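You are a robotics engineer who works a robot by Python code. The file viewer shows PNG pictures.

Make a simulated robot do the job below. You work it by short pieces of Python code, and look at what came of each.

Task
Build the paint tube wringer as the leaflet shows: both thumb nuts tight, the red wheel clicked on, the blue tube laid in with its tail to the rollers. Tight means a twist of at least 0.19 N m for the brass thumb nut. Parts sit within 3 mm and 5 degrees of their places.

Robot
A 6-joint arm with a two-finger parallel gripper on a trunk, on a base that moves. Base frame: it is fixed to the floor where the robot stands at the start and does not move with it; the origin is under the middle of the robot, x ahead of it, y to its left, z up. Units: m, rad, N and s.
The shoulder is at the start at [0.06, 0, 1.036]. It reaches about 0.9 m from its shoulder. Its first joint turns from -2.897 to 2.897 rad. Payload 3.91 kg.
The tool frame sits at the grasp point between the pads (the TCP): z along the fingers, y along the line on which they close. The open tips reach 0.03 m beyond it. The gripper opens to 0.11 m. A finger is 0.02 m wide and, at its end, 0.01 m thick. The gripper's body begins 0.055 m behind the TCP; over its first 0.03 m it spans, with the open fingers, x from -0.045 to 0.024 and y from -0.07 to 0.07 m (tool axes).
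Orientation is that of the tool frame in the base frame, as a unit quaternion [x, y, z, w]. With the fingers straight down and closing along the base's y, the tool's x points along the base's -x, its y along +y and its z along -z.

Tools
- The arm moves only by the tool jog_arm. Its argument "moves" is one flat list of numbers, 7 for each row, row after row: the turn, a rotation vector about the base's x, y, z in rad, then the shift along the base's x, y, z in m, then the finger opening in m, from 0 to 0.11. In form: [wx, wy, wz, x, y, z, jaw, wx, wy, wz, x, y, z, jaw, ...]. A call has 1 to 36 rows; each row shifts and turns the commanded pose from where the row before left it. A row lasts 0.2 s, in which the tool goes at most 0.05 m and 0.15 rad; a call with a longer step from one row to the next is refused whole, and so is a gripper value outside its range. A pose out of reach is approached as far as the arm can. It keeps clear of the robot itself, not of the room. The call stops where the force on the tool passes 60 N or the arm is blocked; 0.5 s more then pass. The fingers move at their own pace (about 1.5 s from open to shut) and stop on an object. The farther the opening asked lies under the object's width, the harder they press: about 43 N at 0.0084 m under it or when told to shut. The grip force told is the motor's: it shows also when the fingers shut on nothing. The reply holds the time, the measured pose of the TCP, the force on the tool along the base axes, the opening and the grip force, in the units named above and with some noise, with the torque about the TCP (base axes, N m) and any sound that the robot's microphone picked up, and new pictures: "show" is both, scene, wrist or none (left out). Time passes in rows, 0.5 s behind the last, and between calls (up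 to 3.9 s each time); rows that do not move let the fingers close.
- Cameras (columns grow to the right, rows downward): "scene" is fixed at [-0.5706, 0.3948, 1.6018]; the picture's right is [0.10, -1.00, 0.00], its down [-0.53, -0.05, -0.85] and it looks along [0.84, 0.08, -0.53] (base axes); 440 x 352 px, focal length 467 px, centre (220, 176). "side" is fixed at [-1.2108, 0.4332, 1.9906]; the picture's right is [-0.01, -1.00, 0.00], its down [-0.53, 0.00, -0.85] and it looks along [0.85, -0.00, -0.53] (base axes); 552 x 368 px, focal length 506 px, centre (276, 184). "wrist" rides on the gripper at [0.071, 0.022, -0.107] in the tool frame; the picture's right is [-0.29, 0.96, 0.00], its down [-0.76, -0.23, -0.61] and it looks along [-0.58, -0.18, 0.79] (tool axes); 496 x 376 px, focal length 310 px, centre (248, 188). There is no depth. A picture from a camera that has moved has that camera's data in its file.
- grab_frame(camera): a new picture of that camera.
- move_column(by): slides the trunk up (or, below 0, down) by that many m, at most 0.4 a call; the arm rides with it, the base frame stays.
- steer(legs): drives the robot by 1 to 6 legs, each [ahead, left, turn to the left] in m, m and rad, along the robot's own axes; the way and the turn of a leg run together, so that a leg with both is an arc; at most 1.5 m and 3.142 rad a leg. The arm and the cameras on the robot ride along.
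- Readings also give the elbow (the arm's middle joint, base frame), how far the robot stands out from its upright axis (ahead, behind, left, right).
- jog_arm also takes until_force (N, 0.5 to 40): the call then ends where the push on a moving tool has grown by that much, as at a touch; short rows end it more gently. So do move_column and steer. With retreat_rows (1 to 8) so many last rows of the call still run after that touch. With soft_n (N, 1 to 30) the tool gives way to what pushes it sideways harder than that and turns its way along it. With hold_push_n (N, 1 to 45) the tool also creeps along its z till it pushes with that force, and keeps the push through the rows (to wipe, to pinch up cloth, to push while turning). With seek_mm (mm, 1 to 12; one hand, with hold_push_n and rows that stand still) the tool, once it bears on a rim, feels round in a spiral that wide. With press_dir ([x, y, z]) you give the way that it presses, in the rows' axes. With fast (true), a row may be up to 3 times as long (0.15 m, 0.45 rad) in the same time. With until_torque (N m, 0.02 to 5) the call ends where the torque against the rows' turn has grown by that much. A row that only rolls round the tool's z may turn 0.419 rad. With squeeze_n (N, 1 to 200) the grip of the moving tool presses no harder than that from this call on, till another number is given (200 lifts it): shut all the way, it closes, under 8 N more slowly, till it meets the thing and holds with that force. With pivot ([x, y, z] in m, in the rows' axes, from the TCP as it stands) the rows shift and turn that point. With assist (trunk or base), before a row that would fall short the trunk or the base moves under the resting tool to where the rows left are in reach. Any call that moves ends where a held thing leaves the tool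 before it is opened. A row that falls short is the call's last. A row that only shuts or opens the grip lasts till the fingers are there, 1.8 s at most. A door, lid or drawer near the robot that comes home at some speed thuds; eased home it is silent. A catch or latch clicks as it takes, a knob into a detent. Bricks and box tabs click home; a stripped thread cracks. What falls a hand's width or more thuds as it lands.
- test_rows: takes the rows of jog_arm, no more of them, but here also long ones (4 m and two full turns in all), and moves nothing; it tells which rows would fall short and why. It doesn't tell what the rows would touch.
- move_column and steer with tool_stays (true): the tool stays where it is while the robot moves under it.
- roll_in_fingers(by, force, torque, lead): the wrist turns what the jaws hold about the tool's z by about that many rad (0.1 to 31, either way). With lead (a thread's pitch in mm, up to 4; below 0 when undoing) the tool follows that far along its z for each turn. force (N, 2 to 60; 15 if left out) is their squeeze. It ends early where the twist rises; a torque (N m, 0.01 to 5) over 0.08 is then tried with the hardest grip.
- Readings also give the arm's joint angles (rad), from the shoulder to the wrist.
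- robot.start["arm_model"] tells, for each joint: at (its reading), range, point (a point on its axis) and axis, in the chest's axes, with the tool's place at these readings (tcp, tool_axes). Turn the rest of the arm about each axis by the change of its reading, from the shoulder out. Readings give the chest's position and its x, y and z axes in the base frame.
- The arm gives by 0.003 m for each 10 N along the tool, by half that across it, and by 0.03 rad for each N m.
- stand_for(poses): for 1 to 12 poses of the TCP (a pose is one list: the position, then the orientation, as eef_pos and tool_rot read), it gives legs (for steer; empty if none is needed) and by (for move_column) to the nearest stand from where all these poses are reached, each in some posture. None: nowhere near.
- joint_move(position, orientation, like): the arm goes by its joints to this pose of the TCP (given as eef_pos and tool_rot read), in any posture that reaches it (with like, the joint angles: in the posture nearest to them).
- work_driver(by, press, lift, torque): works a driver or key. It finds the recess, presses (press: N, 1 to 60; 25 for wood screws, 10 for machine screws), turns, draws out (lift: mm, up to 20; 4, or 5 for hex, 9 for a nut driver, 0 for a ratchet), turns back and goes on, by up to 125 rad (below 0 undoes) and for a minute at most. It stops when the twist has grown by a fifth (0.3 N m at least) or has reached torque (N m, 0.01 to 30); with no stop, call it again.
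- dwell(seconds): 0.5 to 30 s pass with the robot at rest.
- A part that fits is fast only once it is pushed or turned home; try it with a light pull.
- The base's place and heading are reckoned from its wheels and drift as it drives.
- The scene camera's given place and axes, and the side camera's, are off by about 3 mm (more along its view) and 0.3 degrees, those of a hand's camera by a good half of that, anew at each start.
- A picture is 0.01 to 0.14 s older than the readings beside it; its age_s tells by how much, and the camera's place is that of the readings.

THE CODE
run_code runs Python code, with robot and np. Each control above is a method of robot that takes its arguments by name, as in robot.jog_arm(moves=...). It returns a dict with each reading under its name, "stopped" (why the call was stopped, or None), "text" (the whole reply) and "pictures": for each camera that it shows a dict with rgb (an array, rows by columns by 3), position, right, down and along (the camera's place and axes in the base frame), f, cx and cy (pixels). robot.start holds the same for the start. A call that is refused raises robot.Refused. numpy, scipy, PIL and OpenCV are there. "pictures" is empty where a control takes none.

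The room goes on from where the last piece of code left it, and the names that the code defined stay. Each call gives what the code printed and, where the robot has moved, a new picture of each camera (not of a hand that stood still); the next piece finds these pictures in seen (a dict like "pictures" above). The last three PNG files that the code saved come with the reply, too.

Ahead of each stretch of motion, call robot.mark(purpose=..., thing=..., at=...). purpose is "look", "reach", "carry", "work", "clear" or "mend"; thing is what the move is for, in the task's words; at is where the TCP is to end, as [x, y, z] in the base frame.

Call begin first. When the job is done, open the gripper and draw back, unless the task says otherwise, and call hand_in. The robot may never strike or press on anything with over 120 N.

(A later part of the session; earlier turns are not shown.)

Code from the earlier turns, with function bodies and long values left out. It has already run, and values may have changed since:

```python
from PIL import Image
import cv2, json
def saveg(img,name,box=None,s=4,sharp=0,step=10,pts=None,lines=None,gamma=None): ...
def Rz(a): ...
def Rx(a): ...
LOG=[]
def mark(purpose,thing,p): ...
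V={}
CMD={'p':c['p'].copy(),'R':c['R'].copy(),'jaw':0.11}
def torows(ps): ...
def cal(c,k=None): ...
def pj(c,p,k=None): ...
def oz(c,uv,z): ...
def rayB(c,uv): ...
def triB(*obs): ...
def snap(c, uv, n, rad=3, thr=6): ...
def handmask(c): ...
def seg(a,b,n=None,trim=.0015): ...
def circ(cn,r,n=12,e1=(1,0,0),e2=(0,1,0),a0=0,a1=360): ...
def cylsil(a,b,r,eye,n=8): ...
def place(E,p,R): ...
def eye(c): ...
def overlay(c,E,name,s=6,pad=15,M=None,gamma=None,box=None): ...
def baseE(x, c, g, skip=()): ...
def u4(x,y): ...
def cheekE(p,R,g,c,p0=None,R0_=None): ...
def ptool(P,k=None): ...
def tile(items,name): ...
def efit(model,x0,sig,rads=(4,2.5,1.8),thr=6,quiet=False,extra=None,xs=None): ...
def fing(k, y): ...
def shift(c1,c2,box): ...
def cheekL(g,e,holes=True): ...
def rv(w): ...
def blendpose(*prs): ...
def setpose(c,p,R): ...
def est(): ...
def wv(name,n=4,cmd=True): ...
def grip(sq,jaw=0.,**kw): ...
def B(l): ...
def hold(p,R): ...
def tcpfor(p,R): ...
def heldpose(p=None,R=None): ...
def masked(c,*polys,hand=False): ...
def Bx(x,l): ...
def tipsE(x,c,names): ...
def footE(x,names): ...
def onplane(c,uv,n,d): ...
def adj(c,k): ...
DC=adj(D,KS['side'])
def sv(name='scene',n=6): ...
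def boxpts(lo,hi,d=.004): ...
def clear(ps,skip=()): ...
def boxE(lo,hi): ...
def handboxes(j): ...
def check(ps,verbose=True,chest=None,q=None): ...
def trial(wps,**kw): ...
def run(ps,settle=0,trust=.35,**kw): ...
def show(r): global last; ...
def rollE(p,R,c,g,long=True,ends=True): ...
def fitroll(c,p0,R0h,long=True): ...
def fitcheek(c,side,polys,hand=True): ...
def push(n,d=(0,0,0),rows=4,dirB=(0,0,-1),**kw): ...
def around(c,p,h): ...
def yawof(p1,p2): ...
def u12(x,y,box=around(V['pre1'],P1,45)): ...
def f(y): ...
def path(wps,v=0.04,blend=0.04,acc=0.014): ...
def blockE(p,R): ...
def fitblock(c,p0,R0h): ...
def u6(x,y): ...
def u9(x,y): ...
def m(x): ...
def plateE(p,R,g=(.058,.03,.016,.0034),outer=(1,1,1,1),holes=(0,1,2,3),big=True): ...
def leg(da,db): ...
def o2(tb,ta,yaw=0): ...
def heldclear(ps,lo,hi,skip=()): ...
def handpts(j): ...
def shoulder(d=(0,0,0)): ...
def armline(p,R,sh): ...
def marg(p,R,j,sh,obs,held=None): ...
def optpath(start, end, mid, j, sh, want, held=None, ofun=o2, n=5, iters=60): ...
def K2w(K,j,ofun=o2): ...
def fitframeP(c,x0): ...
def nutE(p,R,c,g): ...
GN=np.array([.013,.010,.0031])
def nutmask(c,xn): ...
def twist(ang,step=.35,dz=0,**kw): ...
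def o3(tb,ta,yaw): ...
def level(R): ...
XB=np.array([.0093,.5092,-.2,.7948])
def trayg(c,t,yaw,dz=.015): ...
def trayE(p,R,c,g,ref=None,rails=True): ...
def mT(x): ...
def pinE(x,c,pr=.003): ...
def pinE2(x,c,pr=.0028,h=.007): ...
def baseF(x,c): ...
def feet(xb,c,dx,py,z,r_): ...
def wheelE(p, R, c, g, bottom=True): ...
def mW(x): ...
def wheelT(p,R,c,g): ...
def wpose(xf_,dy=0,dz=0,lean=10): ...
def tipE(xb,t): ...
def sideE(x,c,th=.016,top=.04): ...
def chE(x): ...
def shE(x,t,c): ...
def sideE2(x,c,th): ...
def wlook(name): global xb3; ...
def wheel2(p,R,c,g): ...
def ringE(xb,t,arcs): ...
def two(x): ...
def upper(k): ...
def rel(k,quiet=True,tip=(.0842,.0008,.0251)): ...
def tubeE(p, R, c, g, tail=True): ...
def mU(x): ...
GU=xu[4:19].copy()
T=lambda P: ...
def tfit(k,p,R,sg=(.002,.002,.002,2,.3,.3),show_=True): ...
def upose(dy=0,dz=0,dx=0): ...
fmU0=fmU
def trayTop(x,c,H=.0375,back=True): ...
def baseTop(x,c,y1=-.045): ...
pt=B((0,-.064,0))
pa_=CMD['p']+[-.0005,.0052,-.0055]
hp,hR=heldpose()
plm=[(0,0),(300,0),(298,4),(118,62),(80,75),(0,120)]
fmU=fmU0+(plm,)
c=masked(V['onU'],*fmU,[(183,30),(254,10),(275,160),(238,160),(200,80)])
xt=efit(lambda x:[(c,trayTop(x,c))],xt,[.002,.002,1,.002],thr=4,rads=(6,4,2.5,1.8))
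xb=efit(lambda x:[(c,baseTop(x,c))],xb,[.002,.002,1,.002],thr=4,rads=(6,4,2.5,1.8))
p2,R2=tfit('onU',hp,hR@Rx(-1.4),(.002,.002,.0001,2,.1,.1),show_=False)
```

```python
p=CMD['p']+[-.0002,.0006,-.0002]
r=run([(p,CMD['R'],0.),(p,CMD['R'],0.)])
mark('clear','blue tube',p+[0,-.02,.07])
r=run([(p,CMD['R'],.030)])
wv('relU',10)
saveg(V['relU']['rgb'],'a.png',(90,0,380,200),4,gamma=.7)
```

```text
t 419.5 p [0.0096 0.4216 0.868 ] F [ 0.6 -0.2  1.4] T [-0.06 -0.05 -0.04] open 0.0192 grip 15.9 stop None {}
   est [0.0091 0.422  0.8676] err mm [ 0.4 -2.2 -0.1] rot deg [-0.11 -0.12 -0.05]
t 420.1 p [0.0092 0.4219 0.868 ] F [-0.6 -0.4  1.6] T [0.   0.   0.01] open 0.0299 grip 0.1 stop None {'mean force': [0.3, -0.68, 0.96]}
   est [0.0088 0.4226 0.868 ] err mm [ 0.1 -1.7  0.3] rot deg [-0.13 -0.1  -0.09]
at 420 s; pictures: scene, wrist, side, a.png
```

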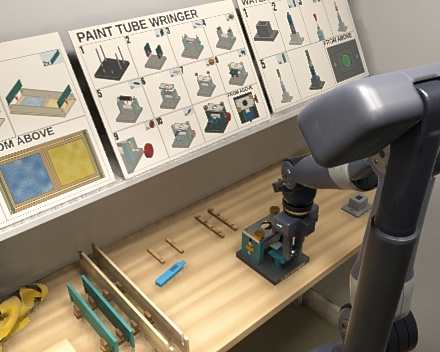

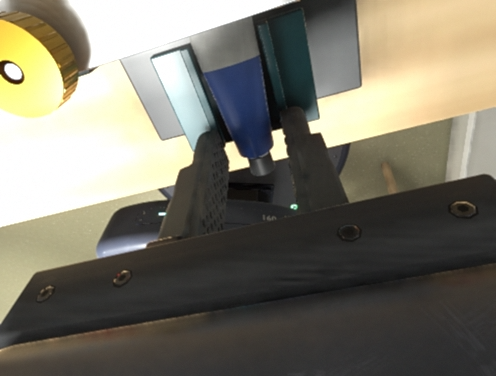

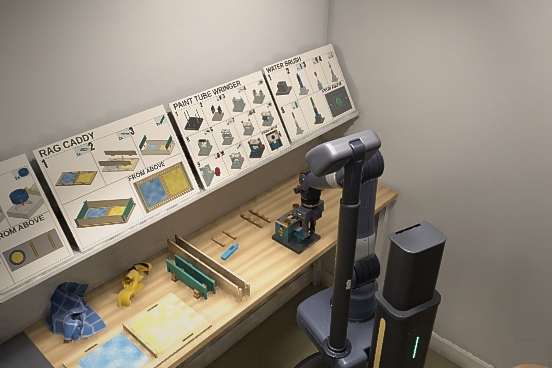

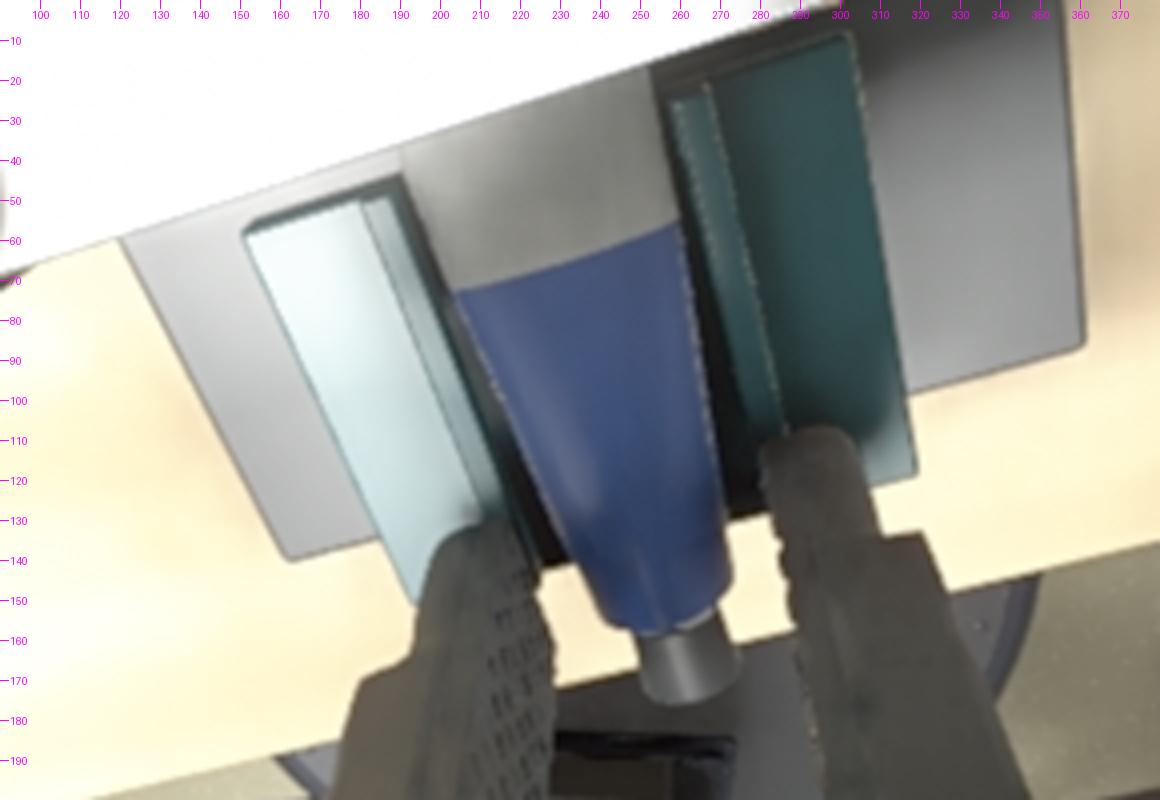

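```python
plm=[(0,0),(302,0),(300,5),(120,63),(80,76),(0,120)]
fmU=([(150,240),(195,130),(219,126),(232,165),(228,232)],[(277,106),(305,103),(350,205),(292,218),(283,150)],plm)
c=masked(V['relU'],*fmU,[(185,30),(256,10),(277,160),(238,160),(200,80)])
xt=efit(lambda x:[(c,trayTop(x,c))],xt,[.002,.002,1,.002],thr=4)
xb=efit(lambda x:[(c,baseTop(x,c))],xb,[.002,.002,1,.002],thr=4)
cu=masked(V['relU'],*fmU)
def tubeloc(cu,xt,pitch=0):
    pT_=np.array([xt[0],xt[1],xt[3]]);RT_=Rz(xt[2])
    def E(x):return tubeE(pT_+RT_@[x[0],x[1]-.0273,.0375],RT_@Rz(x[2])@Rx(pitch),cu,GU)
    x=efit(lambda x:[(cu,E(x))],[0,0,0],[.002,.002,2],thr=4,rads=(5,3,2,1.5),quiet=True);print('tube off mm',x[:2]*1000,'deg',x[2]);return E(x)
E=tubeloc(cu,xt);E=tubeloc(cu,xt,-1.4)
print('tray vs base',(np.array([xt[0],xt[1],xt[3]])-np.array([xb[0],xb[1],xb[3]]))@Rz(xb[2])*1000,xt[2]-xb[2])
overlay(c,np.vstack([trayTop(xt,c),baseTop(xb,c),E]),'a.png',6,gamma=.7)
```

```text
n 43 med res 0.06 
 x [ 0.0088  0.4461 -0.0993  0.7933] 
 sd [0.     0.     0.0613 0.0001]
n 43 med res 0.04 
 x [ 0.0089  0.5106 -0.2901  0.7936] 
 sd [0.0001 0.0001 0.0476 0.0001]
tube off mm [ 0.0238 -0.1234] deg 0.3779081219293914
tube off mm [-0.0099 -0.5122] deg 0.5605292343079646
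tray vs base [  0.2056 -64.5179  -0.291 ] 0.19079071528275154
at 420 s; pictures: a.png
```

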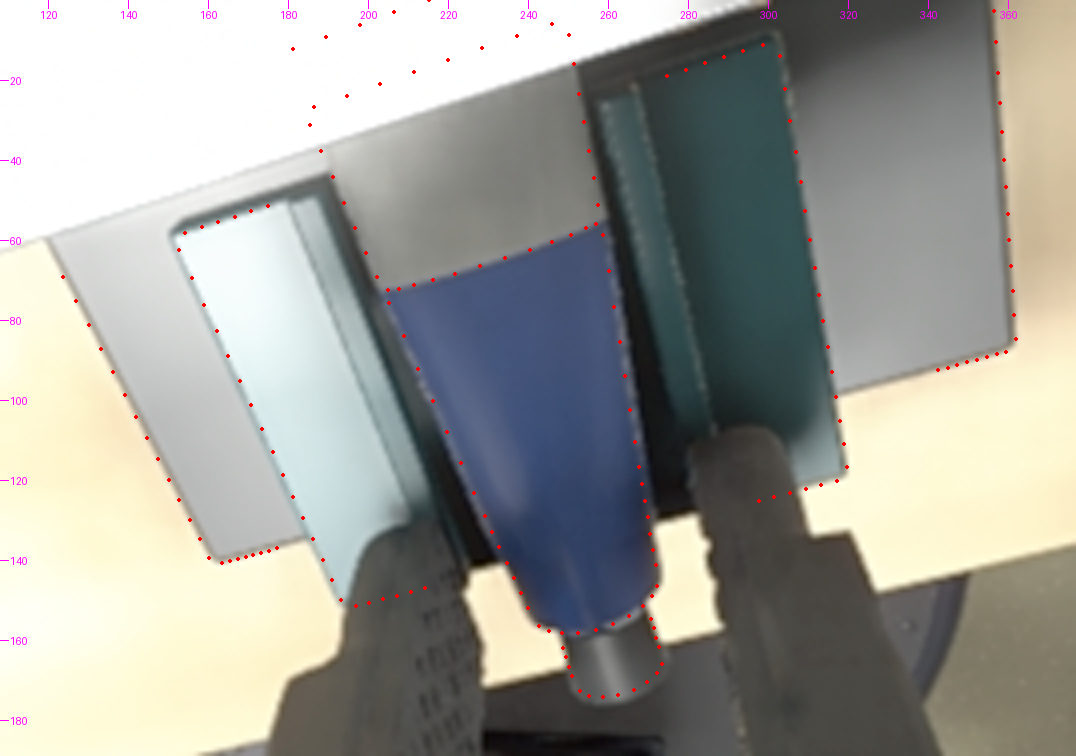

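```python
p0=CMD['p'].copy();pe=np.array([.02,.41,1.0])
wps=[(p0+[0,-.001,.035],None,.04),(pe,None,.08)]
ps=trial(wps,v=.035,blend=.03)
t_=robot.test_rows(moves=sum(torows(ps),[]))['text'];print(t_);assert 'every row' in t_
mark('clear','paint tube wringer',pe)
r=run(ps)
c=wv('end',10,cmd=False)
s1=sv('scene');s2=sv('side')
saveg(s1['rgb'],'a.png',(225,190,325,295),10,step=0)
```

```text
rows 8 shelf 0.074 wall 0.290 bench 0.0699 ikerr 0.0000 elbow 1.70 q5 1.07..1.46 q6 2.74..2.80 dq 0.10
   clear {'tray': ('f+', 13.6)}
every row is in reach
t 421.9 p [0.0193 0.4088 1.0008] F [0.8 0.2 0.5] T [-0.06  0.   -0.02] open 0.0795 grip 0.0 stop None {}
   est [0.0194 0.4091 1.0007] err mm [-0.6 -0.9  0.7] rot deg [ 0.08 -0.06 -0.1 ]
at 422 s; pictures: scene, wrist, side, a.png
```

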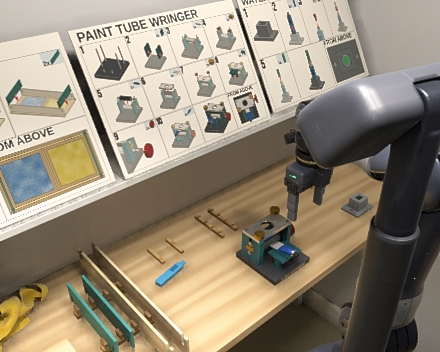

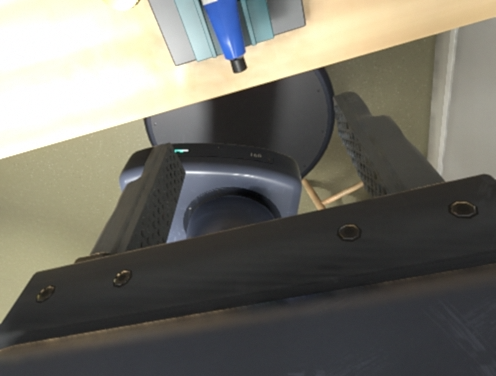

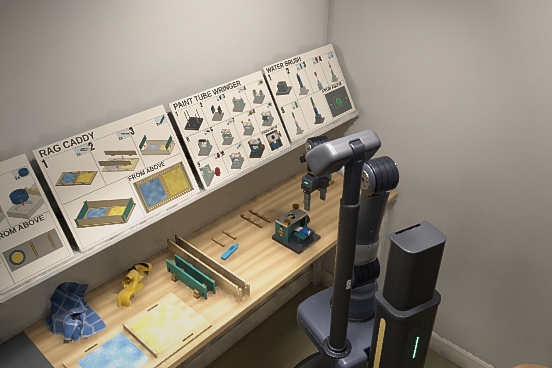

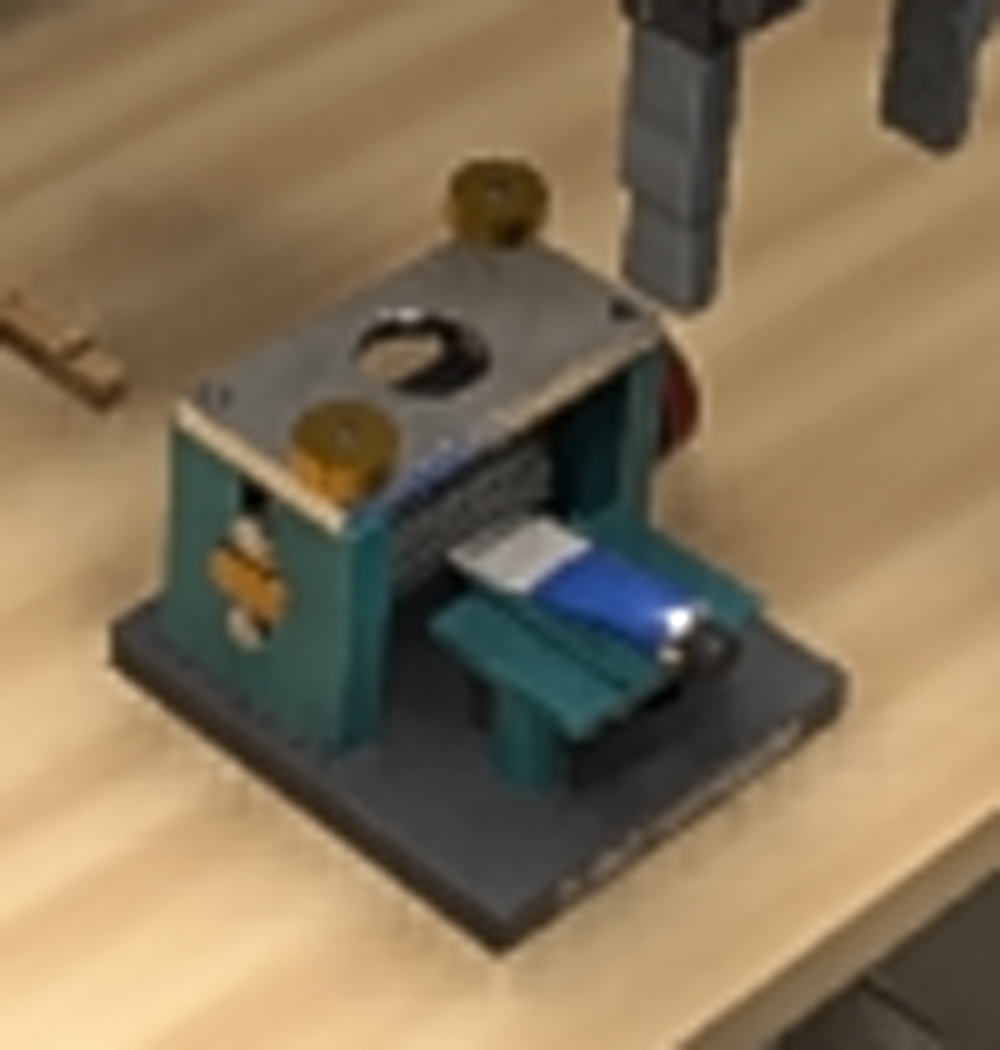

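```python
c=masked(V['end'])
xb=efit(lambda x:[(c,baseTop(x,c))],xb,[.002,.002,.5,.001],thr=4)
xt=efit(lambda x:[(c,trayTop(x,c,back=False))],[xb[0]-.0002,xb[1]-.0645,xb[2],xb[3]],[.002,.002,.5,.0005],thr=4)
E=tubeloc(c,xt,-.7)
overlay(c,np.vstack([trayTop(xt,c),baseTop(xb,c),E]),'a.png',6,box=(130,0,320,90))
cu=masked(V['upW'])
for loc in((.05,.022),(-.05,-.022)):
    p=B((*loc,.086));x=efit(lambda x:[(cu,nutE(x,np.eye(3),cu,GN))],p,[.0002,.002,.002],quiet=True);print(loc,x)
Image.fromarray(np.hstack([cv2.resize(DC['rgb'],None,fx=1.4,fy=1.4),cv2.resize(s2['rgb'],None,fx=1.4,fy=1.4)])).save('b.png')
print([(r.get('clock'),r['heard']) for r in LOG if 'heard' in r])
```

```text
n 36 med res 0.06 
 x [ 0.0091  0.5093 -0.4565  0.794 ] 
 sd [0.0001 0.0001 0.0676 0.0003]
n 36 med res 0.09 
 x [ 0.0079  0.4443 -0.3296  0.7891] 
 sd [0.0001 0.0001 0.1315 0.0005]
tube off mm [ 0.2097 -0.2245] deg 0.6382103162242536
(0.05, 0.022) [0.0592 0.5306 0.8808]
(-0.05, -0.022) [-0.0408  0.4877  0.8808]
[(394.1, 'snap')]
at 422 s; pictures: a.png, b.png
```

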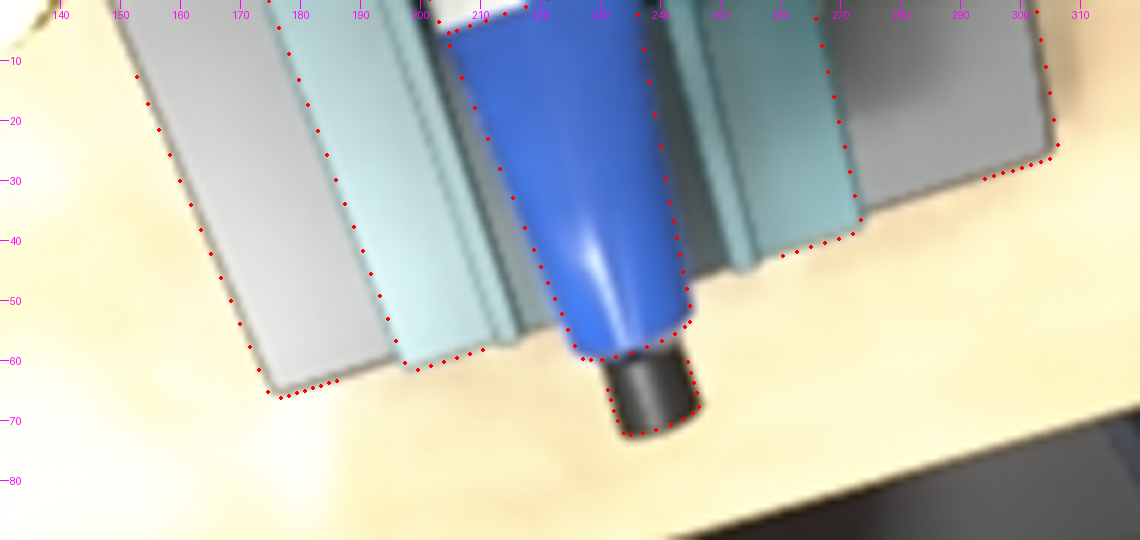

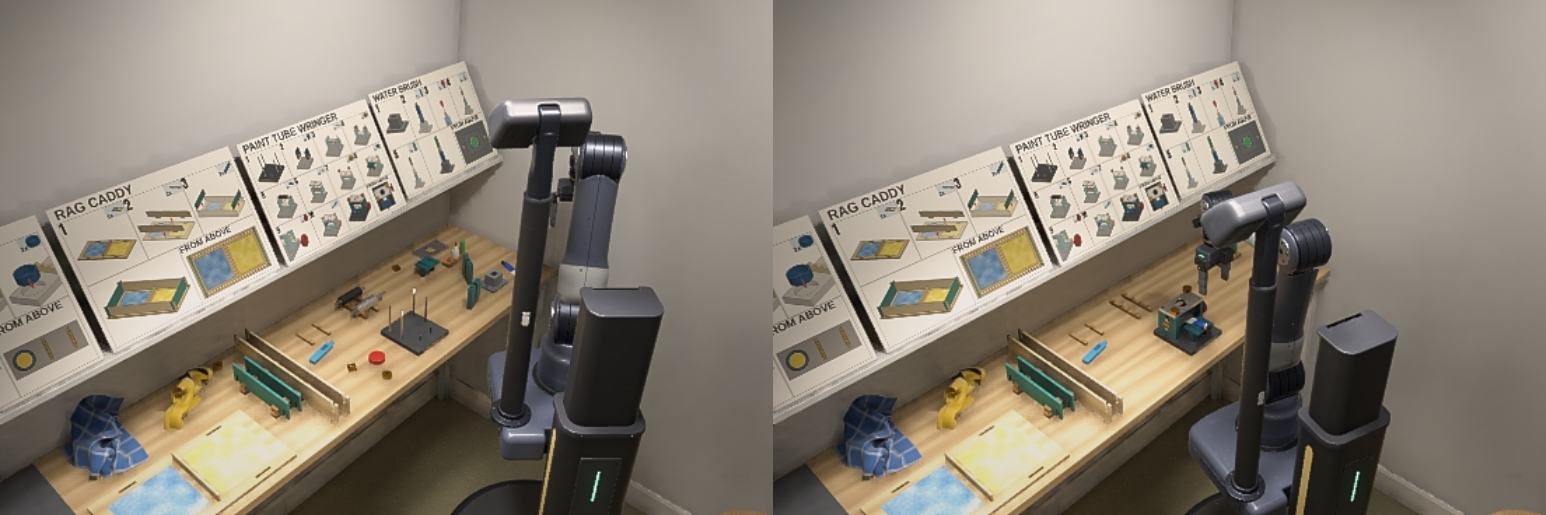

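Request:
hand_in()

```text
Handed in.
```

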